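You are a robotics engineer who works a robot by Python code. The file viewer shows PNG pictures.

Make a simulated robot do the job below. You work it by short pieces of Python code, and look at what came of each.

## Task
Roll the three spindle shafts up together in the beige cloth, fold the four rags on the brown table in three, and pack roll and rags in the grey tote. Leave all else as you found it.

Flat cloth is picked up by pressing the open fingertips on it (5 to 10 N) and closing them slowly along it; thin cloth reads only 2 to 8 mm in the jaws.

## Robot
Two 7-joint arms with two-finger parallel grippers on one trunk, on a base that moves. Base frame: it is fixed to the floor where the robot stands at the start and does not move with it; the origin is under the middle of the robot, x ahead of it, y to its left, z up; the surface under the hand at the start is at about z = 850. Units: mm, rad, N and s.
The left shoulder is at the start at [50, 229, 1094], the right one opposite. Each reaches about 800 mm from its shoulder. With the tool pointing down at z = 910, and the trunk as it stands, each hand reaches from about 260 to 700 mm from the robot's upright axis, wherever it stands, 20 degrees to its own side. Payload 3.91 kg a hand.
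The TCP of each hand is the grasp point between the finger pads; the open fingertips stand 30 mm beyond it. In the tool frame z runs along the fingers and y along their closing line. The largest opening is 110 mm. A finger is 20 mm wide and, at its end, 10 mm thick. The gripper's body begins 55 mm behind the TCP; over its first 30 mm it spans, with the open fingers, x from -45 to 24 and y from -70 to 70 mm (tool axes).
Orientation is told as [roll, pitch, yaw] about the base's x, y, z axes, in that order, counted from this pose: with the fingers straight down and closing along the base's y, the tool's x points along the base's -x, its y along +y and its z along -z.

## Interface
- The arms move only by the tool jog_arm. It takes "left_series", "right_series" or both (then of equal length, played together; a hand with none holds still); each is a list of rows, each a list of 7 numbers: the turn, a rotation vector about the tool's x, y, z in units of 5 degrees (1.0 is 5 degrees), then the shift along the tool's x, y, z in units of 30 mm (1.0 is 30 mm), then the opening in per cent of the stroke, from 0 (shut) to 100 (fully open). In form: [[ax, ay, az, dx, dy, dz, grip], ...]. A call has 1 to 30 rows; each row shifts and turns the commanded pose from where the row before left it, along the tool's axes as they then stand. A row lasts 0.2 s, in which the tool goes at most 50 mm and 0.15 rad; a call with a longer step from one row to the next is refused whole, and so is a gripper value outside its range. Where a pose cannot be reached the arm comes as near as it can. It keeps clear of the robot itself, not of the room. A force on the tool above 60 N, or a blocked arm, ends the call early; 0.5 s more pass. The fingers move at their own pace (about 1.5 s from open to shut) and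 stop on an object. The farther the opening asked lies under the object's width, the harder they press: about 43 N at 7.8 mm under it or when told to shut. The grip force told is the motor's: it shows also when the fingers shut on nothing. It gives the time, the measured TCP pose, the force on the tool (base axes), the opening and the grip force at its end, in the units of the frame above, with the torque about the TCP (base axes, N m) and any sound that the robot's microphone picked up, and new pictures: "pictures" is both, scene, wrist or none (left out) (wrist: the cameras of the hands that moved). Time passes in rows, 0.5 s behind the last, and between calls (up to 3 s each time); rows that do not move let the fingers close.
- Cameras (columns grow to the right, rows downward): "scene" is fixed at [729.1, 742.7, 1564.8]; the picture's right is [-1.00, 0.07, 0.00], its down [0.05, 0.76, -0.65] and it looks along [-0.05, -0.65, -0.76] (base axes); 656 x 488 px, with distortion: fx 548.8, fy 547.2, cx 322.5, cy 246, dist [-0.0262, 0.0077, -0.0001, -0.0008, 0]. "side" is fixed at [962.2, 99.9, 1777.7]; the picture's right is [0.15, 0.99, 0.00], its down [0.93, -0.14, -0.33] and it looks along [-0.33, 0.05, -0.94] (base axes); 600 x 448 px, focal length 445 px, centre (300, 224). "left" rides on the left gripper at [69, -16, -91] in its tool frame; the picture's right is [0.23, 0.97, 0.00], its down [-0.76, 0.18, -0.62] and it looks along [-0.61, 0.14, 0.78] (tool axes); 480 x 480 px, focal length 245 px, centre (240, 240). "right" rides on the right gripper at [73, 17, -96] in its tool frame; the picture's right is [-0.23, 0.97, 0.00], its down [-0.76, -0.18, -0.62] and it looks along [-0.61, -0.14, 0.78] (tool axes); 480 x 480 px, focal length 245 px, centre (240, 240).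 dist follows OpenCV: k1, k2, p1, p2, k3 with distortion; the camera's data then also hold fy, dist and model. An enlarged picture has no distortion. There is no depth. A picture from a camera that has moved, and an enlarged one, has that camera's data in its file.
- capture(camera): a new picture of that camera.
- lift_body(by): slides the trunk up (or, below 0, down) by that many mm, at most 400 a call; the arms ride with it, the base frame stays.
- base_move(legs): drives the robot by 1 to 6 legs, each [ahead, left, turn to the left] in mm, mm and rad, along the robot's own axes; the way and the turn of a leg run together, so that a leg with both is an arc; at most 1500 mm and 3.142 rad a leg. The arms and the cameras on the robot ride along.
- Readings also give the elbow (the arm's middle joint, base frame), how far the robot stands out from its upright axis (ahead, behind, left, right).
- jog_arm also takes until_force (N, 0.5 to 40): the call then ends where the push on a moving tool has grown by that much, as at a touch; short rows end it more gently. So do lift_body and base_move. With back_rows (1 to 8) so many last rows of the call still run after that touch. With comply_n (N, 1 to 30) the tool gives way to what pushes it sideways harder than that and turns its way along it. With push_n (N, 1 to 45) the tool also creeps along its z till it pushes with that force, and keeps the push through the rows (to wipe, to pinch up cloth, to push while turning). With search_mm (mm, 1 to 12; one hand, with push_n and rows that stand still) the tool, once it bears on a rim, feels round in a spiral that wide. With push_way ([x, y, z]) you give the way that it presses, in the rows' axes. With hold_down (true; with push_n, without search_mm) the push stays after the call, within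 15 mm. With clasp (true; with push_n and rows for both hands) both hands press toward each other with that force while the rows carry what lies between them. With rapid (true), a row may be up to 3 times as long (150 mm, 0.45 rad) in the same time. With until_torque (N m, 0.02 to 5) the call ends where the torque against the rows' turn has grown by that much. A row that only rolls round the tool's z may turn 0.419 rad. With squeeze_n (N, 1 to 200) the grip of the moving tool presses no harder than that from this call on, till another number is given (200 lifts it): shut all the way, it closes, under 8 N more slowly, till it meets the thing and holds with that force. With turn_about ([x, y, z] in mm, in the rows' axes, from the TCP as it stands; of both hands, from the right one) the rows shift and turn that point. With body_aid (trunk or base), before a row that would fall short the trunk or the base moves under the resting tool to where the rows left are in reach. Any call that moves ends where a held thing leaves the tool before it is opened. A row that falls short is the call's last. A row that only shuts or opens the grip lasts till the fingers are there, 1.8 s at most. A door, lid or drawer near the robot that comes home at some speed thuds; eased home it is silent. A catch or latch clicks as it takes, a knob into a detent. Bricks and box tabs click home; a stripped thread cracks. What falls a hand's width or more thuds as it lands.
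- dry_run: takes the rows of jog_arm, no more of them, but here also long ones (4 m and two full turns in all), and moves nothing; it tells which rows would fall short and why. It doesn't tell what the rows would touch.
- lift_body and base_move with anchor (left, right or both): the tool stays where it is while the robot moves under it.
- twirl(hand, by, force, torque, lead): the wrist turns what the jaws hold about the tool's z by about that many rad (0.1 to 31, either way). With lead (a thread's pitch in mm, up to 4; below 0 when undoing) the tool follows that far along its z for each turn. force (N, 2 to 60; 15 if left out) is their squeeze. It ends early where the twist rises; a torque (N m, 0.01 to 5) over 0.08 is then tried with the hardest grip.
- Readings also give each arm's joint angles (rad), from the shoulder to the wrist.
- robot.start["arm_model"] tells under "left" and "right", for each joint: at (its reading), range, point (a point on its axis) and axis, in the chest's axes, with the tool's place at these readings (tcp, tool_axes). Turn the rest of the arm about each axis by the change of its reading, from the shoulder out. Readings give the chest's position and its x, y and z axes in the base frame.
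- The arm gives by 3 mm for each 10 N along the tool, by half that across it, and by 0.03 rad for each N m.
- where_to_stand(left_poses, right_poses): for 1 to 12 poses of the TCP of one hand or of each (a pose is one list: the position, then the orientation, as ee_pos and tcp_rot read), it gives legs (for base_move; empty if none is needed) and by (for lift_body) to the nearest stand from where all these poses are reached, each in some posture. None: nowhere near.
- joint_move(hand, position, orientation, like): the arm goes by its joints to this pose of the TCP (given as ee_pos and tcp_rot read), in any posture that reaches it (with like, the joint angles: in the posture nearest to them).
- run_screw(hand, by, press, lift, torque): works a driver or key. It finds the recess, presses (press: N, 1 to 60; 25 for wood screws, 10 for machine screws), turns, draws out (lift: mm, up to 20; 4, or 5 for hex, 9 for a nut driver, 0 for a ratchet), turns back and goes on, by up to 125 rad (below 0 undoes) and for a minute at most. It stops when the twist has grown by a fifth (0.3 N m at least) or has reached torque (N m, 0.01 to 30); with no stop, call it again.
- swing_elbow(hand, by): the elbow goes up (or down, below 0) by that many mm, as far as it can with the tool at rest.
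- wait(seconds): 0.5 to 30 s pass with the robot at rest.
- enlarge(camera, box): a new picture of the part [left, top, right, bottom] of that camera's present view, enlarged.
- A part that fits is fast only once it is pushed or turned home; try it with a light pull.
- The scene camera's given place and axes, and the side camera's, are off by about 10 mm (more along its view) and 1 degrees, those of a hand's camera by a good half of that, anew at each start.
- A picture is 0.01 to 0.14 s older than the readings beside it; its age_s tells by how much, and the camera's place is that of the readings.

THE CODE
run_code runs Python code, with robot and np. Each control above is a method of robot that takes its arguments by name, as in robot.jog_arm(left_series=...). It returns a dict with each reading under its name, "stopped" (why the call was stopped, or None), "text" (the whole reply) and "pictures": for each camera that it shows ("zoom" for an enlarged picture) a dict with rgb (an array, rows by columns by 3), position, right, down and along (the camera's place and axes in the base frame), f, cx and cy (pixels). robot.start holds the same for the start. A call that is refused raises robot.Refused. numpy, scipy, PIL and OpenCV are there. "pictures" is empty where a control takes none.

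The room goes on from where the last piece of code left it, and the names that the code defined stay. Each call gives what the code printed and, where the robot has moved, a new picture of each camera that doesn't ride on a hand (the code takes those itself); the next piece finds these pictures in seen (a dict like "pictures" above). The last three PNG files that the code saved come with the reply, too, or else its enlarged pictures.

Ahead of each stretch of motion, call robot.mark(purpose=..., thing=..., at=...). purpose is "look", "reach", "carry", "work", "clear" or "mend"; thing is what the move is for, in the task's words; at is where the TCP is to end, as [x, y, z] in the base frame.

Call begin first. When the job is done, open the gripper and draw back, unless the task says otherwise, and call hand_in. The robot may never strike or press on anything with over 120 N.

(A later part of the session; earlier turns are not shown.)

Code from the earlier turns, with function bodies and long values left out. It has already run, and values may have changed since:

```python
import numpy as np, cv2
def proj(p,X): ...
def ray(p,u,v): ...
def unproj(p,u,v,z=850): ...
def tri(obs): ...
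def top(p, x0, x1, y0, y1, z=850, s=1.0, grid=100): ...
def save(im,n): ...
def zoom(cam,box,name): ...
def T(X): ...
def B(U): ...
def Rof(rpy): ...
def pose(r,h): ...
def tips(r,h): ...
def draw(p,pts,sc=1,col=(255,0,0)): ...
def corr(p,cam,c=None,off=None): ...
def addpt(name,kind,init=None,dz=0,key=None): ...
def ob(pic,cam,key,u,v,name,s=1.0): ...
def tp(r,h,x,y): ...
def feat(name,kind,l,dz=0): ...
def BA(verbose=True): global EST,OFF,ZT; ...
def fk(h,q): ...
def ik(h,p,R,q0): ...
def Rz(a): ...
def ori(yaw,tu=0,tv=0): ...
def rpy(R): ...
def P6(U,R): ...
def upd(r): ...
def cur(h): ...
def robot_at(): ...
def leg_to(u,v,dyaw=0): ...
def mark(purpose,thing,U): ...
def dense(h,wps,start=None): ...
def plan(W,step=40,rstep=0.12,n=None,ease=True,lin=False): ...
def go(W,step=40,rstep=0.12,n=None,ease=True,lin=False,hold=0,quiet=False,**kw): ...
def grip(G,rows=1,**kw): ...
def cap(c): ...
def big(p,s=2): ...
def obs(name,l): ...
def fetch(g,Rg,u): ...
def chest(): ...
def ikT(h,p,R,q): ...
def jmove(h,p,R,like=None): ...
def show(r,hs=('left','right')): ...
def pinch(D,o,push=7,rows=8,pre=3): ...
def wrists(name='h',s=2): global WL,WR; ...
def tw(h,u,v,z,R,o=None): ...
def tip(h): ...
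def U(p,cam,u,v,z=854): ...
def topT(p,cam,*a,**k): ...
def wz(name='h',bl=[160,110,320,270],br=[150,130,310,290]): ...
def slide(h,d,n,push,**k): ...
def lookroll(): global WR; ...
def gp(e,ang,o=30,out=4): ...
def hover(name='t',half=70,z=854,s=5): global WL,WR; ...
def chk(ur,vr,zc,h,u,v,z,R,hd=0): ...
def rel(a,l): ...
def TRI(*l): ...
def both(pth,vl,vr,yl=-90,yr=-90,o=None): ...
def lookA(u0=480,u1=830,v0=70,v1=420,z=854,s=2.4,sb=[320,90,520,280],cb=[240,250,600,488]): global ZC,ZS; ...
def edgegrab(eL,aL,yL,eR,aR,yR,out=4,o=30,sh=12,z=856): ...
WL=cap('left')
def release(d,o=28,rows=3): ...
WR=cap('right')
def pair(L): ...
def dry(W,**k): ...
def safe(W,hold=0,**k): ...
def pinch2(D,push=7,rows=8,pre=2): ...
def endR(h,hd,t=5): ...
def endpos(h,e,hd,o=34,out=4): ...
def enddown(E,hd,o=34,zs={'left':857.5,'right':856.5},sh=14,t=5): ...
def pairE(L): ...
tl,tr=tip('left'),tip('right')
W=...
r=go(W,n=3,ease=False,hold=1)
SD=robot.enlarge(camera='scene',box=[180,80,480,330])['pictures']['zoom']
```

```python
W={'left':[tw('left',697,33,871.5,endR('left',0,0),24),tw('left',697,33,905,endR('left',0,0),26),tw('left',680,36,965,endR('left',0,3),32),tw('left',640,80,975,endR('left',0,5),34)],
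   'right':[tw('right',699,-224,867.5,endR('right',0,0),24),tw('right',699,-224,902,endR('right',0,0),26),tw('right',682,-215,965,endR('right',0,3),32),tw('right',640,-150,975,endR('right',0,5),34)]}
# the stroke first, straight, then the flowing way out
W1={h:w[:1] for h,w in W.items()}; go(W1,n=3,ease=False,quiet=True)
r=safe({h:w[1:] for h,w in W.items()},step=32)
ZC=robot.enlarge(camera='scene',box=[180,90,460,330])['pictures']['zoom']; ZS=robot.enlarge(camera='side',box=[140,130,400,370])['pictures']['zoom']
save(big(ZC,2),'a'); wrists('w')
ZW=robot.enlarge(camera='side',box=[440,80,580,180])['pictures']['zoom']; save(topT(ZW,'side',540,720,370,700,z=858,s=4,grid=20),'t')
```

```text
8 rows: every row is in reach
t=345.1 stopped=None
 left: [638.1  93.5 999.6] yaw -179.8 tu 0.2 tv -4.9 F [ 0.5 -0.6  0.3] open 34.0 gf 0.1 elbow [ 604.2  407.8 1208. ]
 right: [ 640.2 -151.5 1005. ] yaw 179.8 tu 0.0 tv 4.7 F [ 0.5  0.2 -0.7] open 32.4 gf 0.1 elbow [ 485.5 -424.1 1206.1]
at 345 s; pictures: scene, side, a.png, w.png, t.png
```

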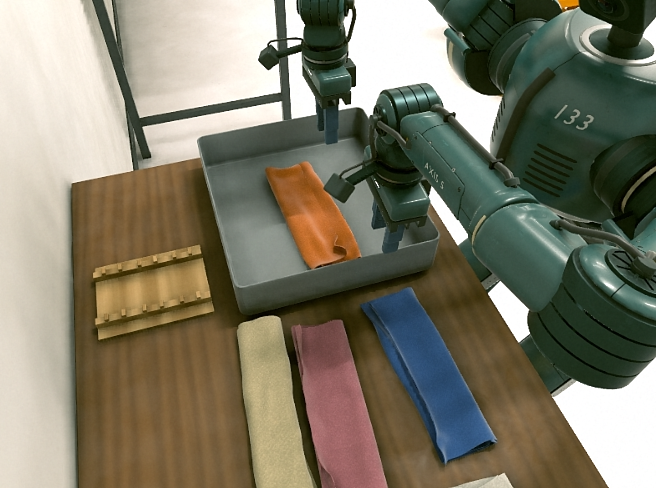

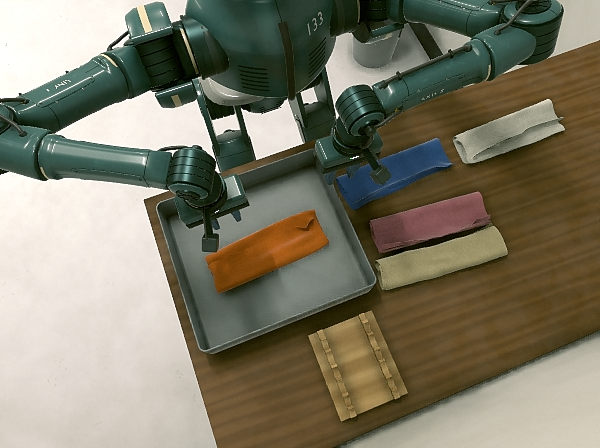

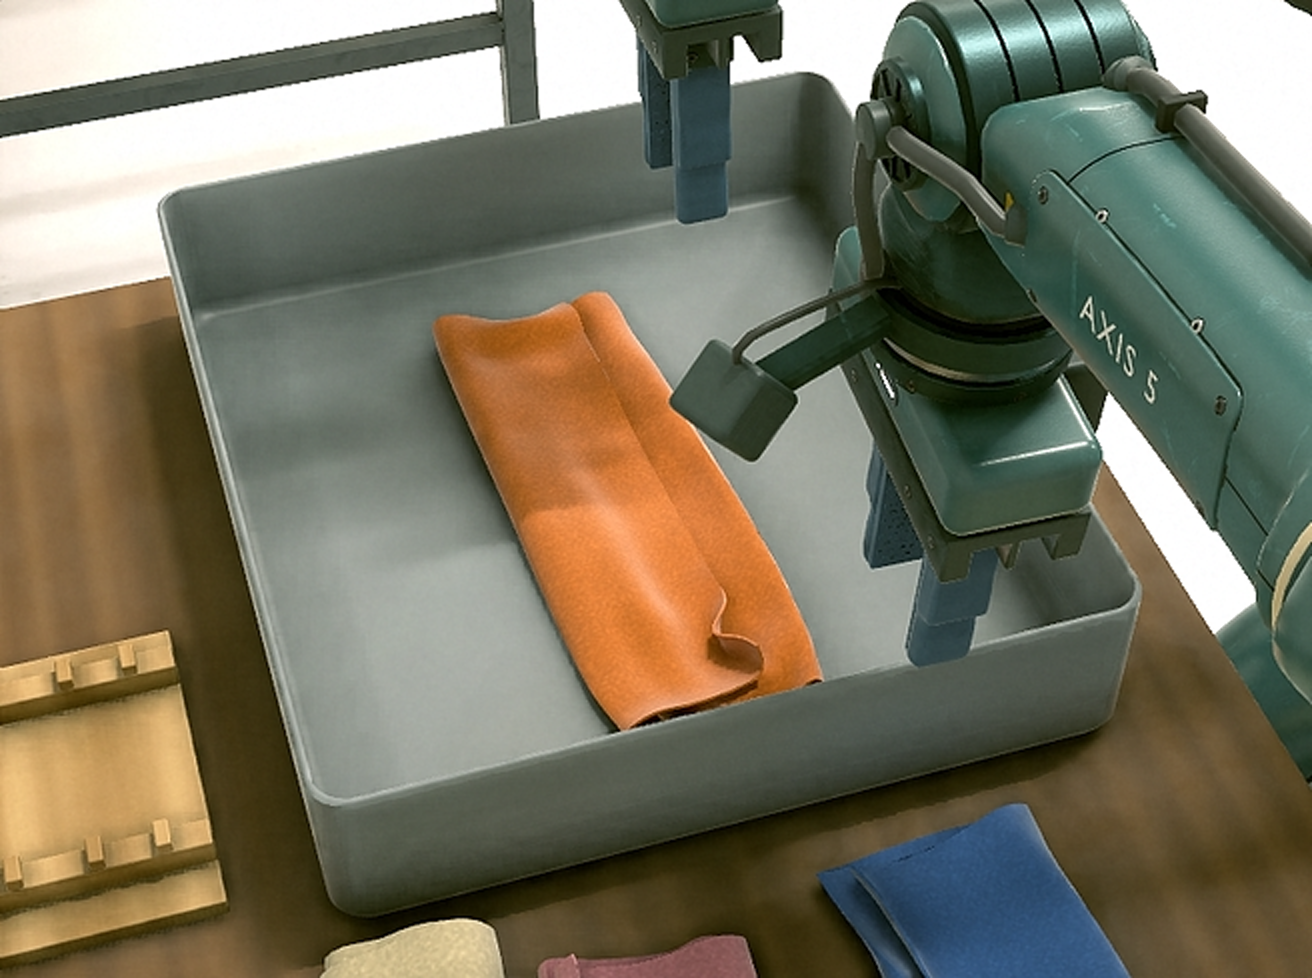

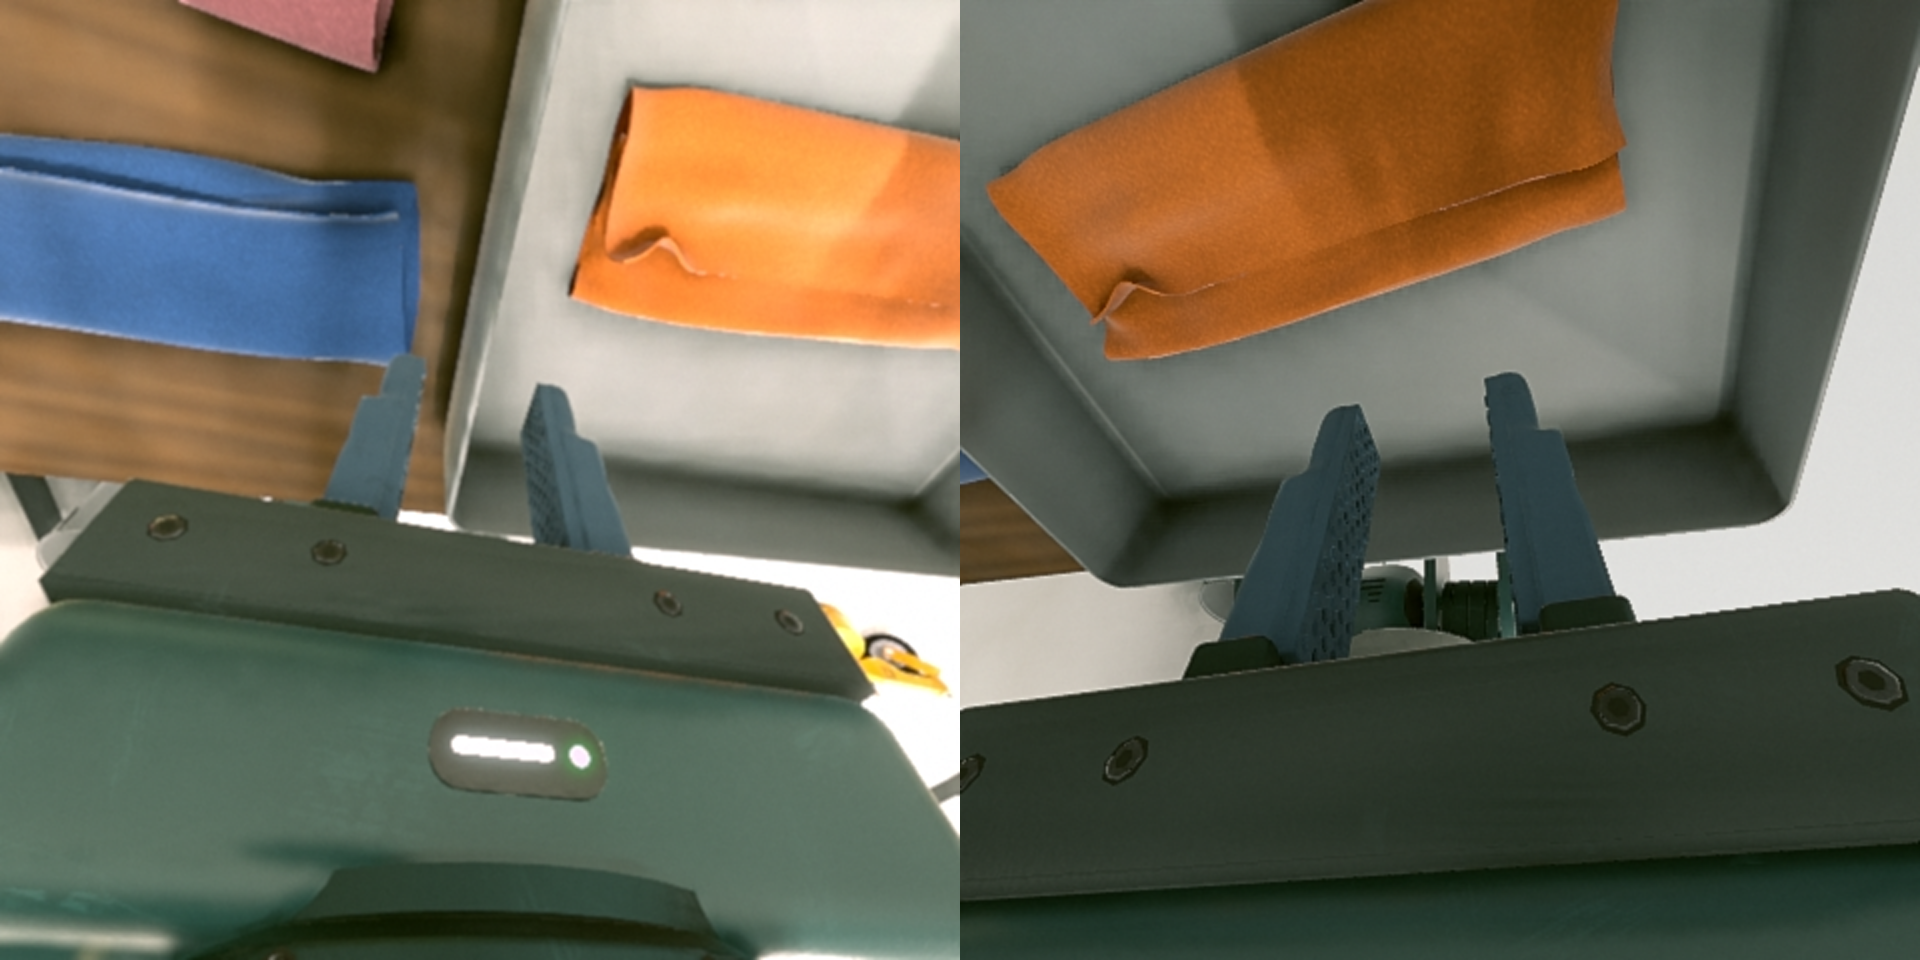

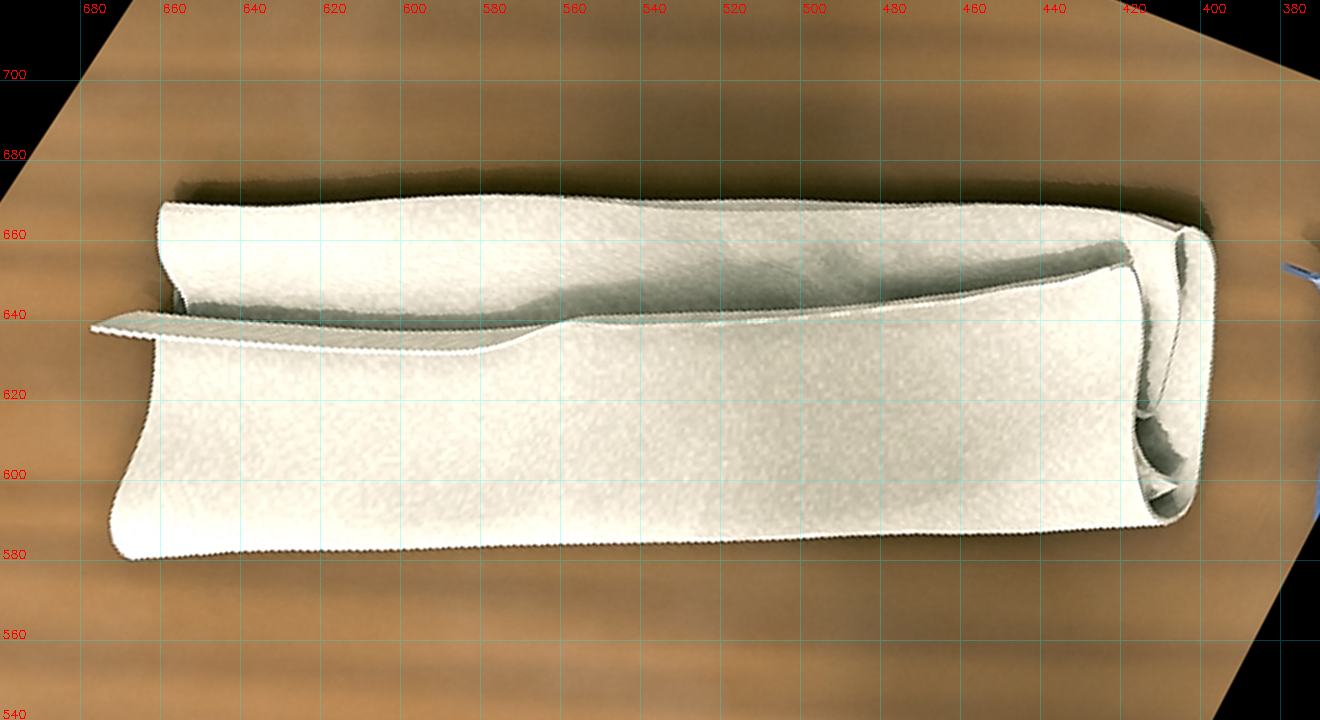

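```python
cA,nA=endpos('left',(620,657),0,36); cB,nB=endpos('right',(630,403),0,36)
for vr in (330,360): print(vr,chk(275,vr,1097,'left',*cA,857,endR('left',0))[::2],chk(275,vr,1097,'right',*cB,857,endR('right',0))[::2])
mark('reach','folded white rag: both ends',[625,530,920])
r=upd(robot.base_move(legs=[leg_to(275,345,0)])); show(r); print(robot_at())
W={'left':[tw('left',623,560,950,endR('left',0),36),tw('left',*cA,892,endR('left',0),36)],
   'right':[tw('right',629,330,950,endR('right',0),36),tw('right',*cB,890,endR('right',0),36)]}
r=safe(W,step=36,hold=1)
hover('h',z=857); wrists('w')
```

```text
330 (np.float64(0.0), array([ 388.2,  863.1, 1104.8])) (np.float64(0.0), array([ 621.7,  118.5, 1187.2]))
360 (np.float64(0.0), array([ 411.3,  887.2, 1110.5])) (np.float64(0.0), array([ 621.5,  119.2, 1189. ]))
t=348.2 stopped=None
 left: [627.2 375.7 999.6] yaw 179.7 tu 0.1 tv -4.8 F [ 0.6 -0.5  0.3] open 34.0 gf 0.1 elbow [ 597.   690.7 1207.8]
 right: [ 626.9  130.7 1004.6] yaw 179.3 tu 0.1 tv 4.8 F [ 0.6  0.4 -0.1] open 32.4 gf 0.0 elbow [ 469.5 -141.  1206.2] 
(array([279. , 345.8]), np.float64(-0.4376327276088059))
12 rows: every row is in reach
t=351.6 stopped=None
 left: [619.2 658.1 916.2] yaw 179.8 tu -0.0 tv -5.2 F [ 0.3 -0.7  0.2] open 34.0 gf 0.1 elbow [ 395.9  876.  1110. ]
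 right: [629.9 414.3 919.2] yaw 179.8 tu 0.0 tv 5.0 F [ 0.5  0.2 -0.3] open 35.4 gf 0.0 elbow [ 613.8  119.  1220. ] 
left tip [620.2 644.4 891.3]
right tip [629.9 416.9 889.3]
at 352 s; pictures: scene, side, h.png, w.png
```

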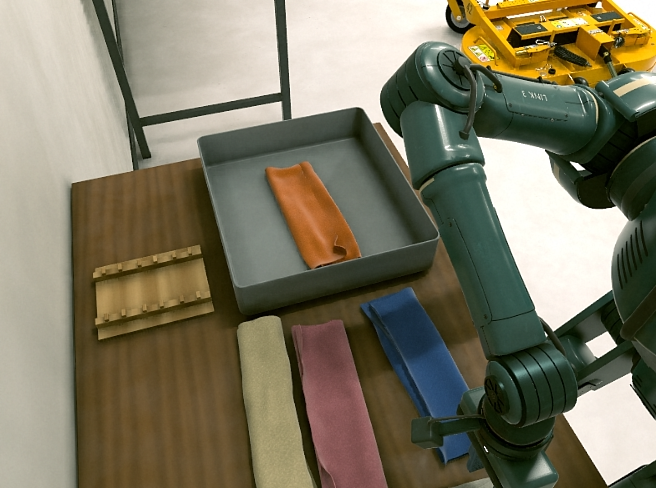

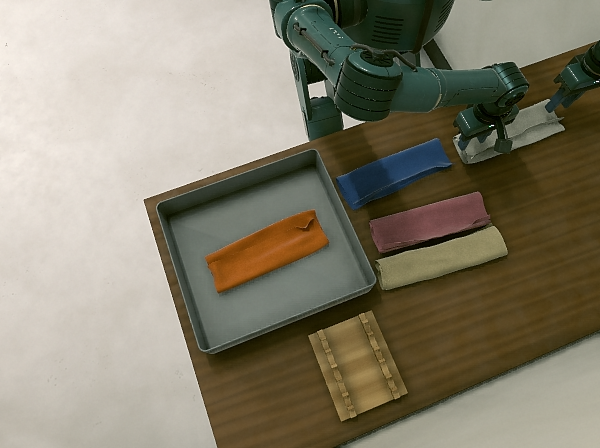

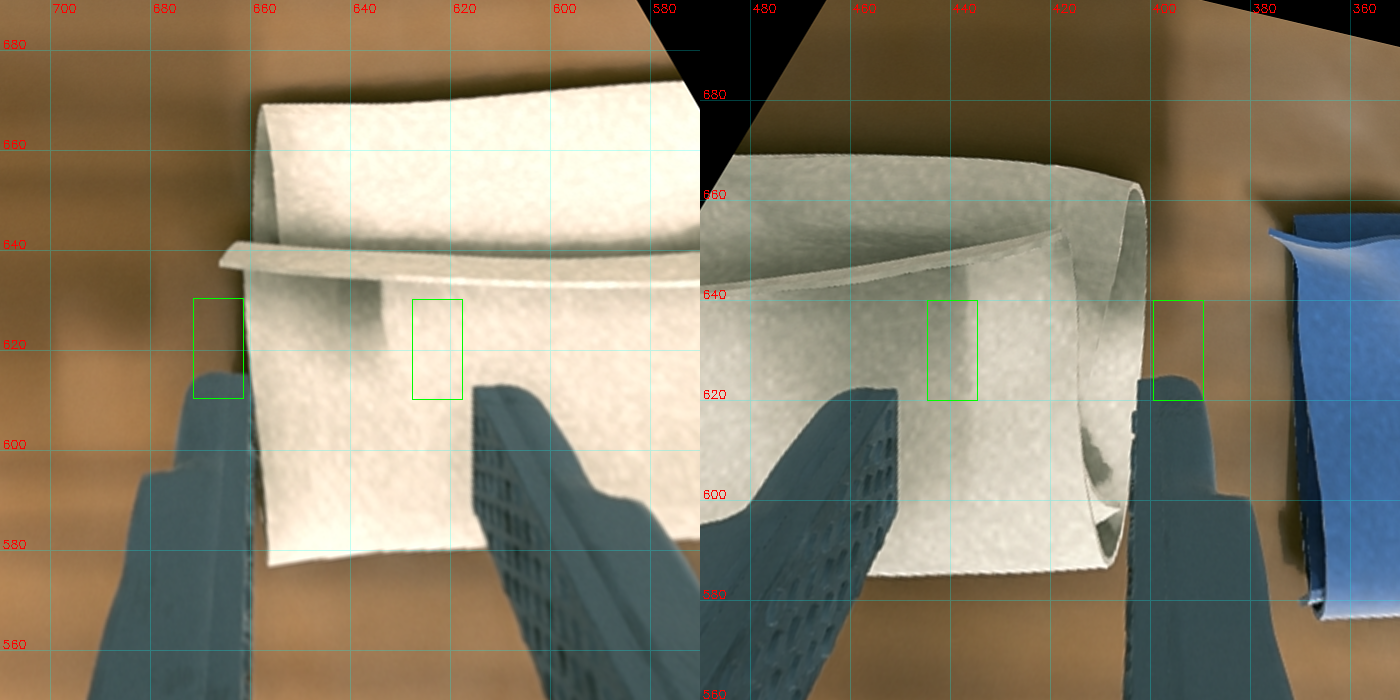

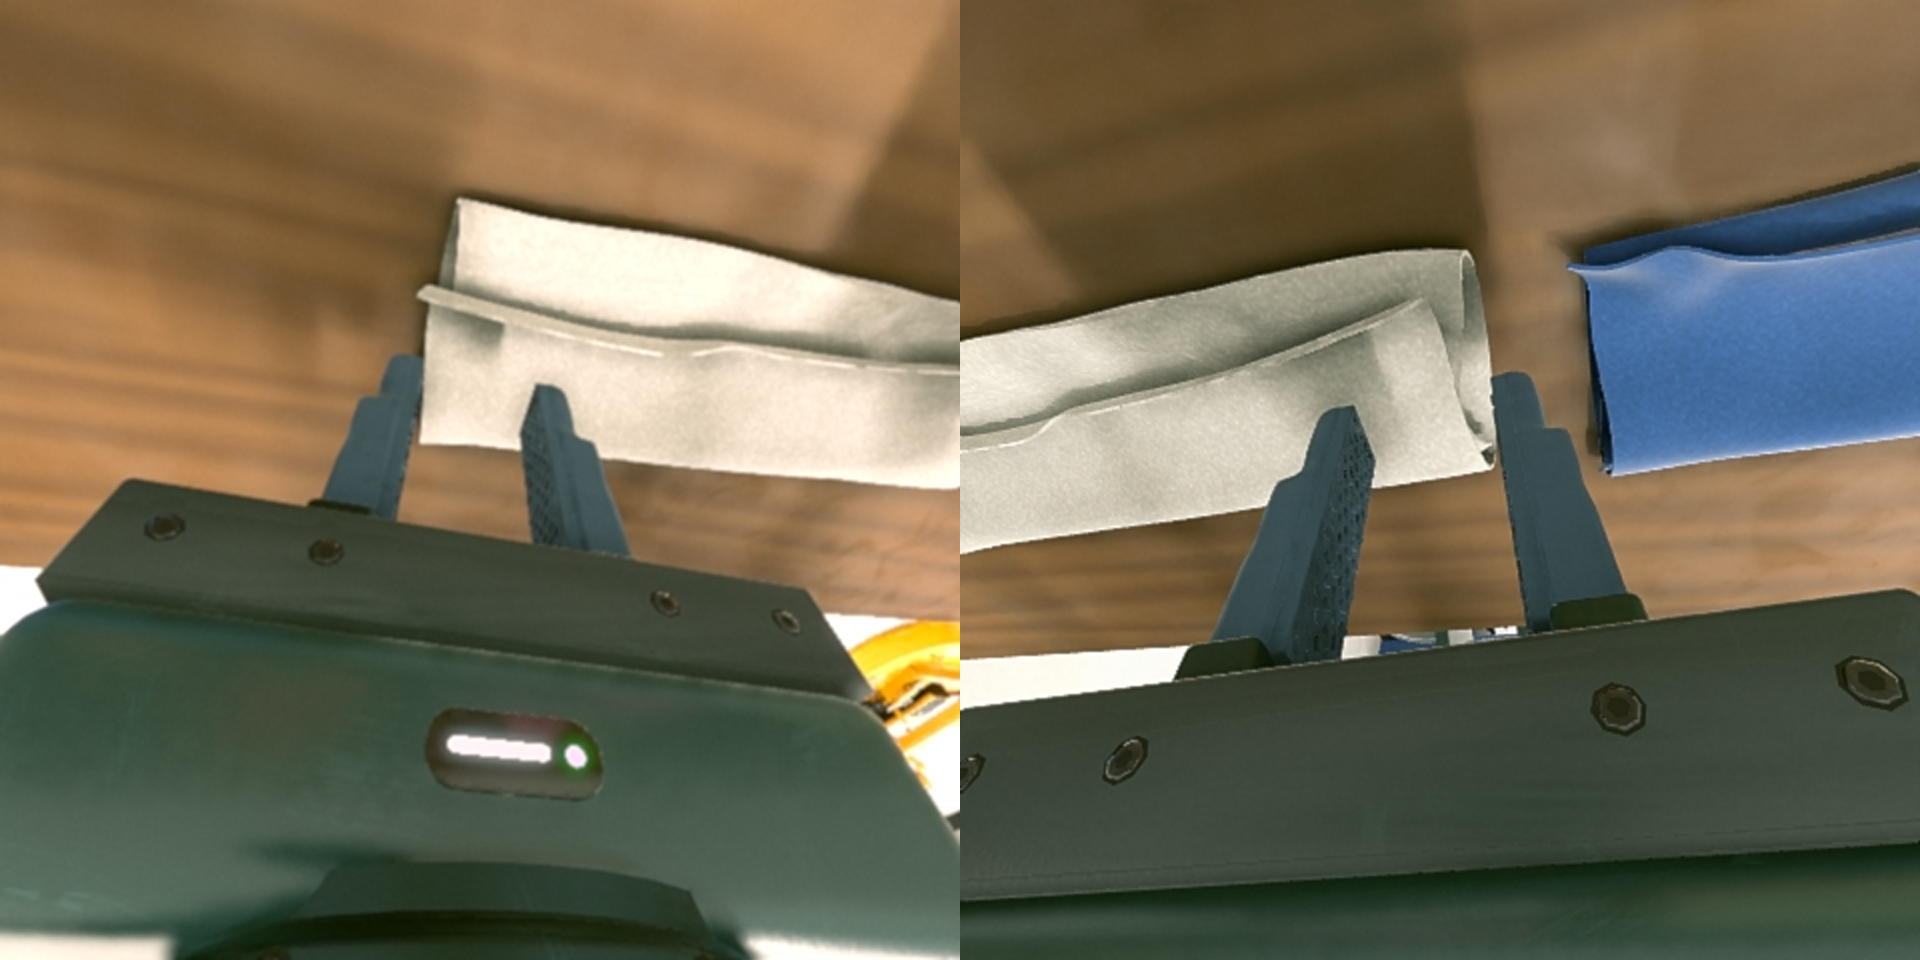

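```python
r=enddown({'left':(621,660),'right':(631,404.5)},0,o=36,sh=15)
print(tip('left'),tip('right')); wz(bl=[130,80,350,300],br=[130,80,350,300])
SD=robot.enlarge(camera='side',box=[440,70,600,190])['pictures']['zoom']; save(big(SD,2),'a')
```

```text
t=355.8 stopped=None
 left: [619.8 642.7 881.3] yaw -179.9 tu 0.4 tv -4.6 F [0.9 1.8 7. ] open 7.0 gf 11.1 elbow [ 411.4  872.4 1106. ]
 right: [631.4 430.8 885.3] yaw -179.7 tu 0.1 tv 5.3 F [-1.  -1.3  8.1] open 5.7 gf 8.8 elbow [ 620.9  140.  1199. ] 
[621.  629.3 856.4] [631.4 433.6 855.4]
at 356 s; pictures: scene, side, h.png, a.png
```

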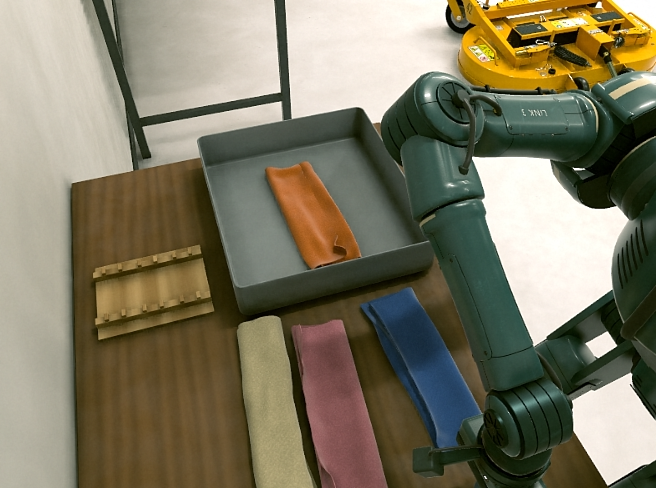

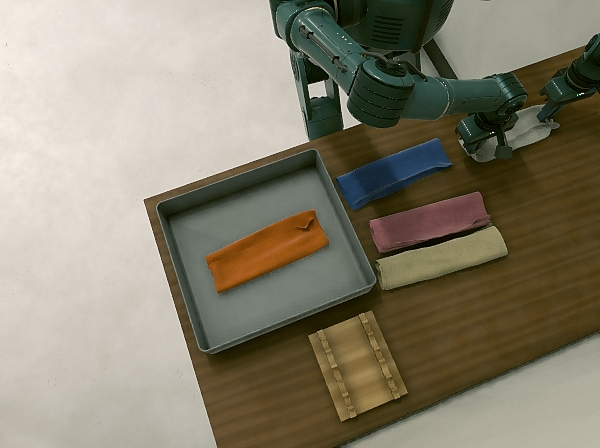

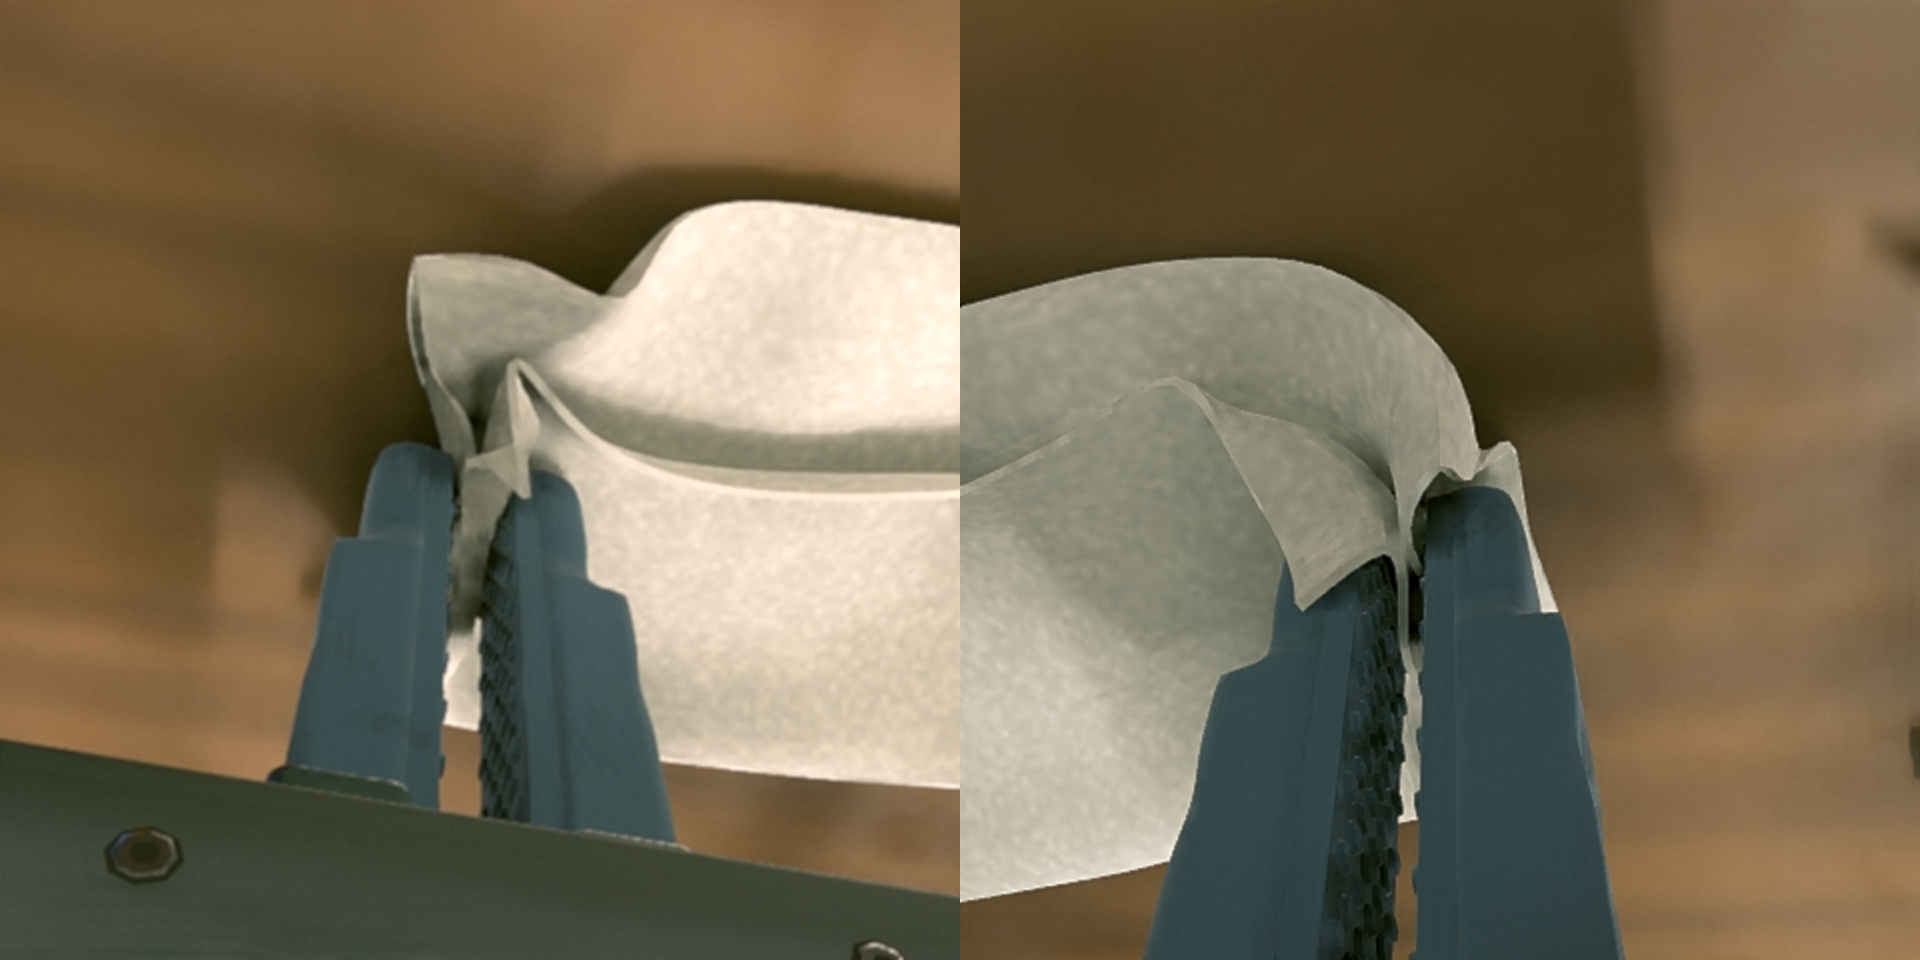

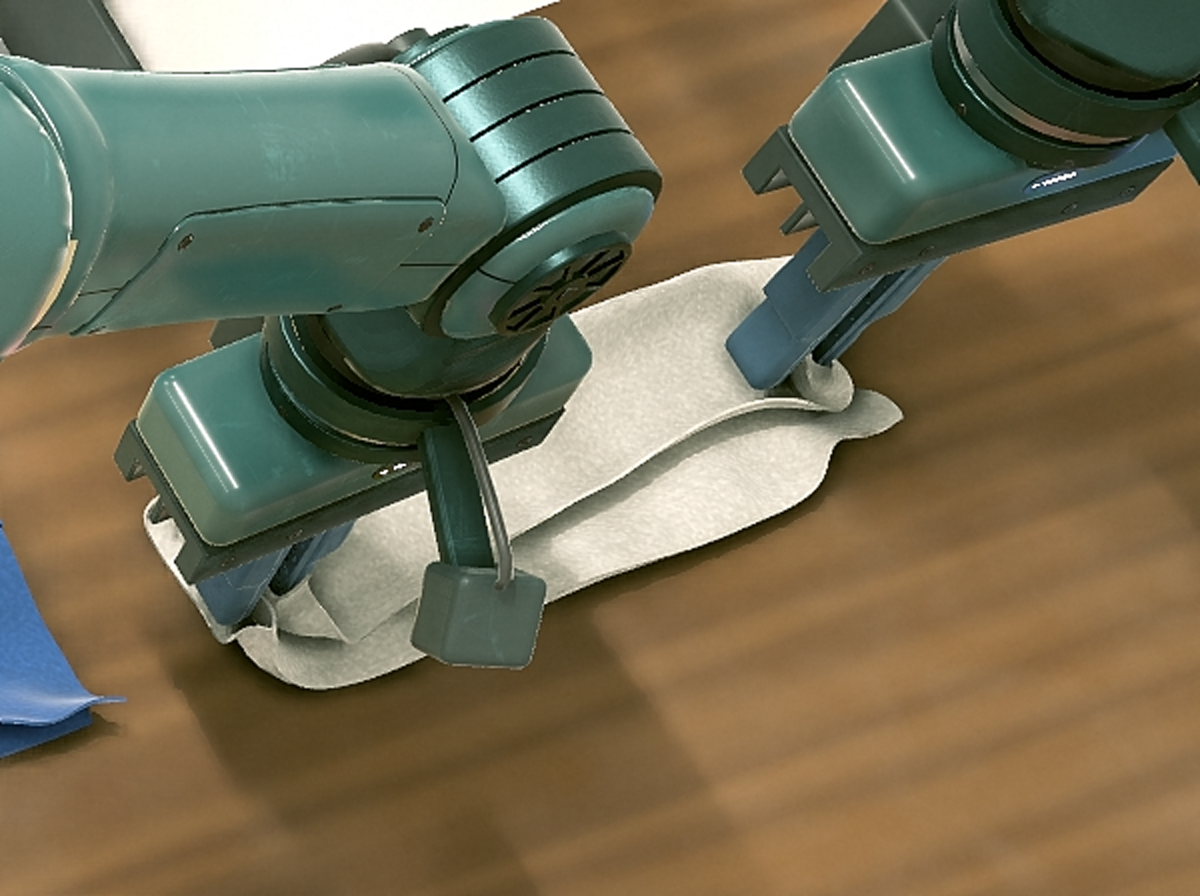

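```python
mark('carry','folded white rag to the tote',[592,-97,900])
W=pairE([(626,531,880,-3,195,6),(624,510,925,-2,195,8)])
r=safe(W,step=16,hold=1)
wrists()
SD=robot.enlarge(camera='side',box=[430,60,600,190])['pictures']['zoom']; save(big(SD,2),'a')
```

```text
8 rows: every row is in reach
t=357.9 stopped=None
 left: [626.7 623.6 948. ] yaw 177.7 tu -0.5 tv -8.1 F [ 0.5 -0.8  0.1] open 3.2 gf 42.8 elbow [ 422.9  868.7 1120.2]
 right: [620.2 409.4 951.3] yaw 177.8 tu 0.3 tv 7.7 F [ 0.4  0.8 -0.5] open 2.7 gf 43.5 elbow [ 607.2   98.9 1234. ]
at 358 s; pictures: scene, side, h.png, a.png
```

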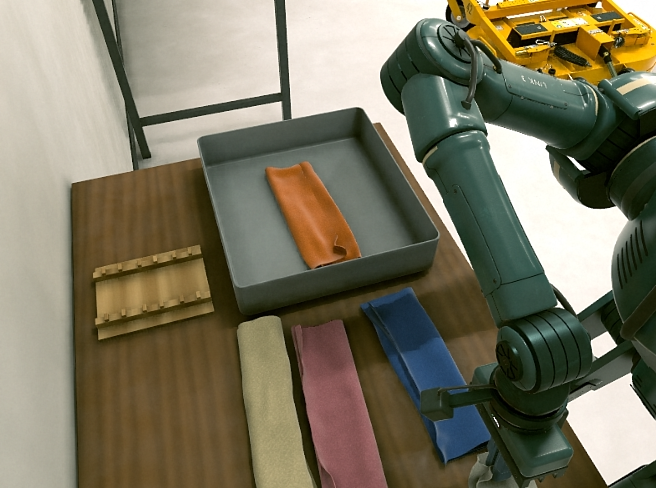

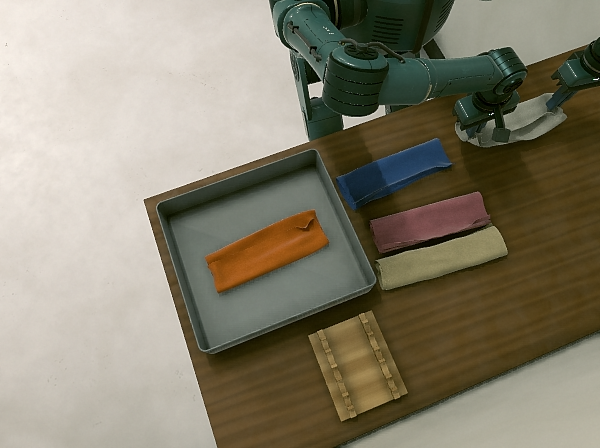

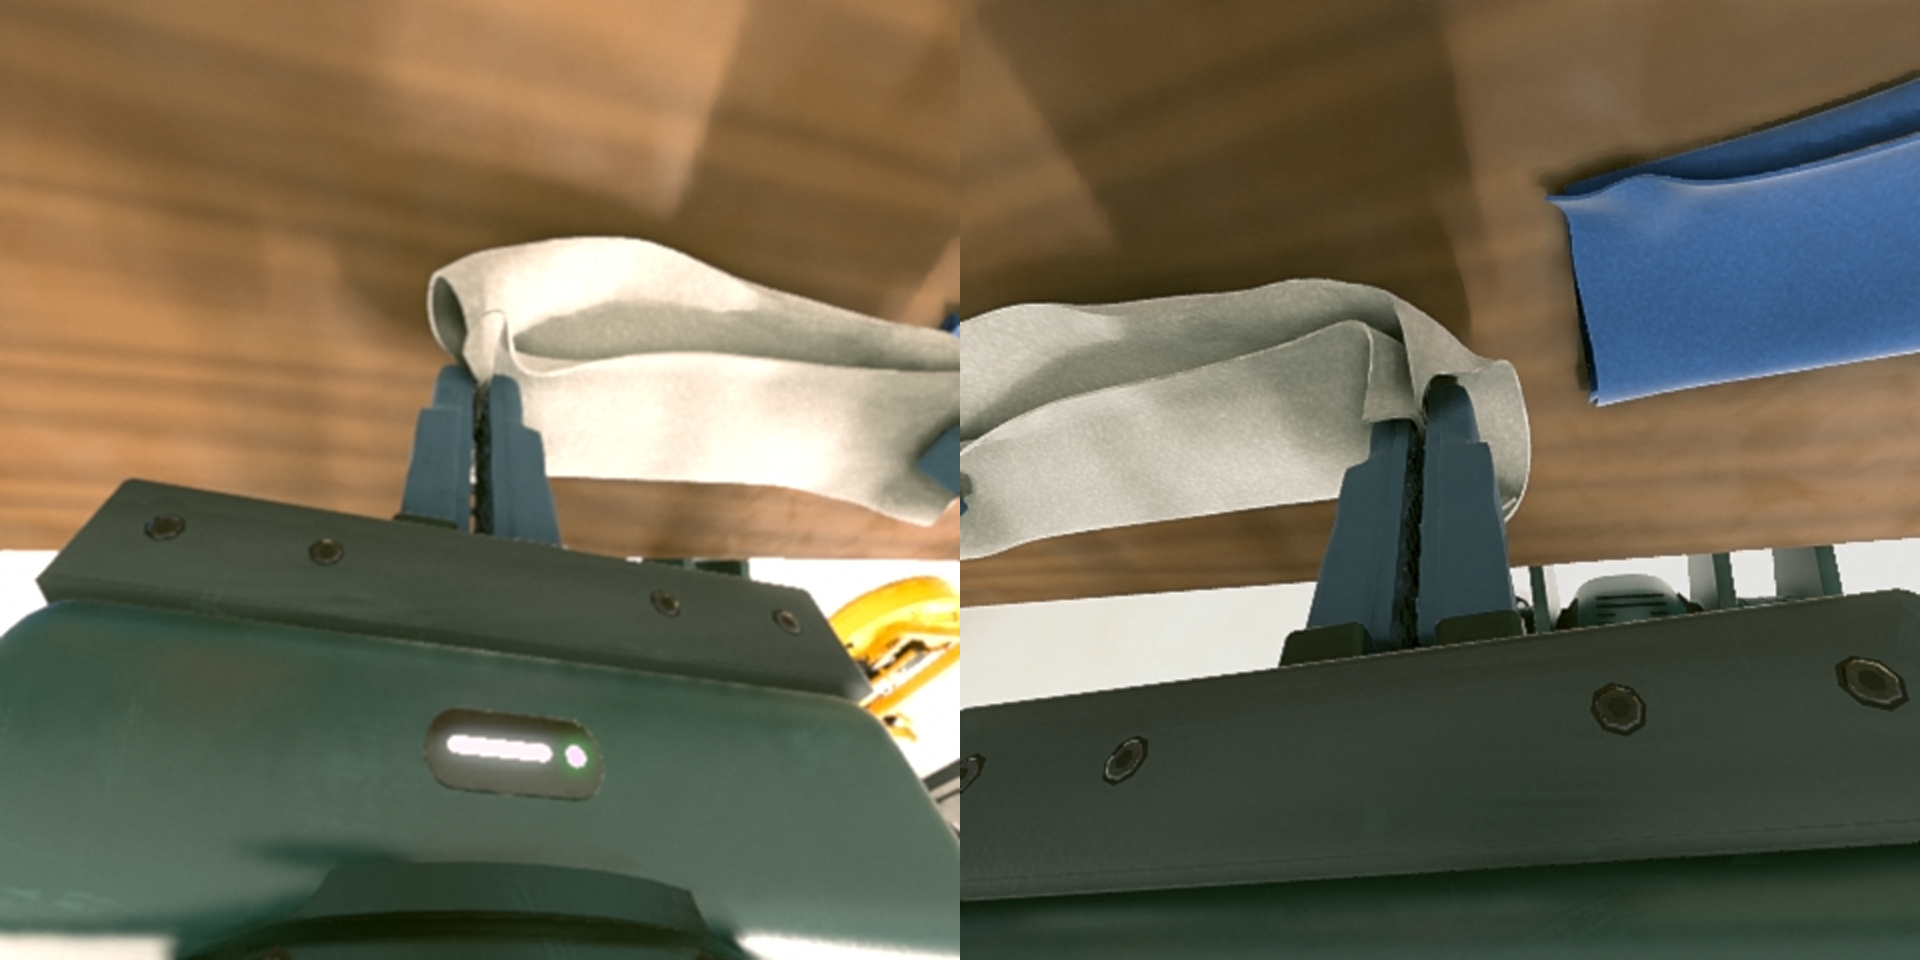

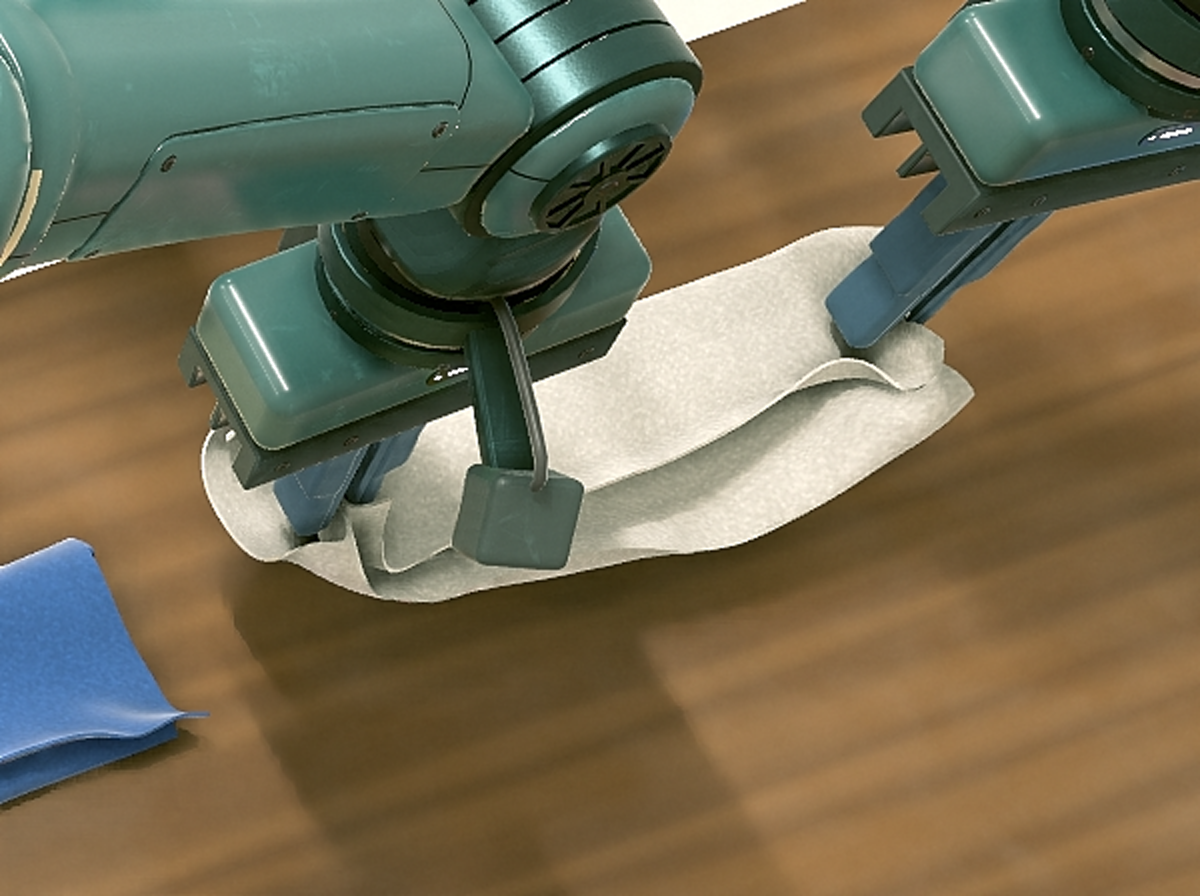

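```python
W=pairE([(615,440,985,-2,196,8),(600,330,1008,-2,196,8),(596,222,1010,-2,196,8)])
r=safe(W,step=30)
r=upd(robot.base_move(legs=[leg_to(274,30,0)])); show(r); print(robot_at(),tip('left'),tip('right'))
wrists()
SD=robot.enlarge(camera='scene',box=[200,60,500,330])['pictures']['zoom']; save(big(SD,2),'a')
save(np.hstack([topT(WL,'left',500,800,-200,100,z=862,s=3,grid=25),topT(WR,'right',500,800,-300,0,z=862,s=3,grid=25)]),'t')
```

```text
14 rows: every row is in reach
t=361.1 stopped=None
 left: [ 600.6  333.8 1036.5] yaw 178.1 tu -0.6 tv -8.2 F [ 0.5 -2.1  0.5] open 3.5 gf 43.3 elbow [ 598.4  661.7 1229. ]
 right: [ 593.1  120.2 1039.5] yaw 177.9 tu 0.0 tv 7.9 F [ 0.6  1.9 -0.4] open 2.7 gf 42.7 elbow [ 439.9 -161.9 1185.8] 
t=364.6 stopped=None
 left: [ 595.8   17.1 1036.4] yaw 178.6 tu -0.5 tv -8.2 F [ 0.7 -2.1  0.3] open 3.5 gf 42.7 elbow [ 590.4  345.3 1229.1]
 right: [ 590.2 -196.8 1039.1] yaw 178.3 tu -0.0 tv 8.0 F [ 0.6  1.8 -0.5] open 2.7 gf 43.5 elbow [ 438.9 -479.9 1186. ] 
(array([272.3,  24.1]), np.float64(0.1926208470351002)) [ 596.5    1.8 1011.7] [ 590.1 -192.6 1009.4]
at 365 s; pictures: scene, side, h.png, a.png, t.png
```

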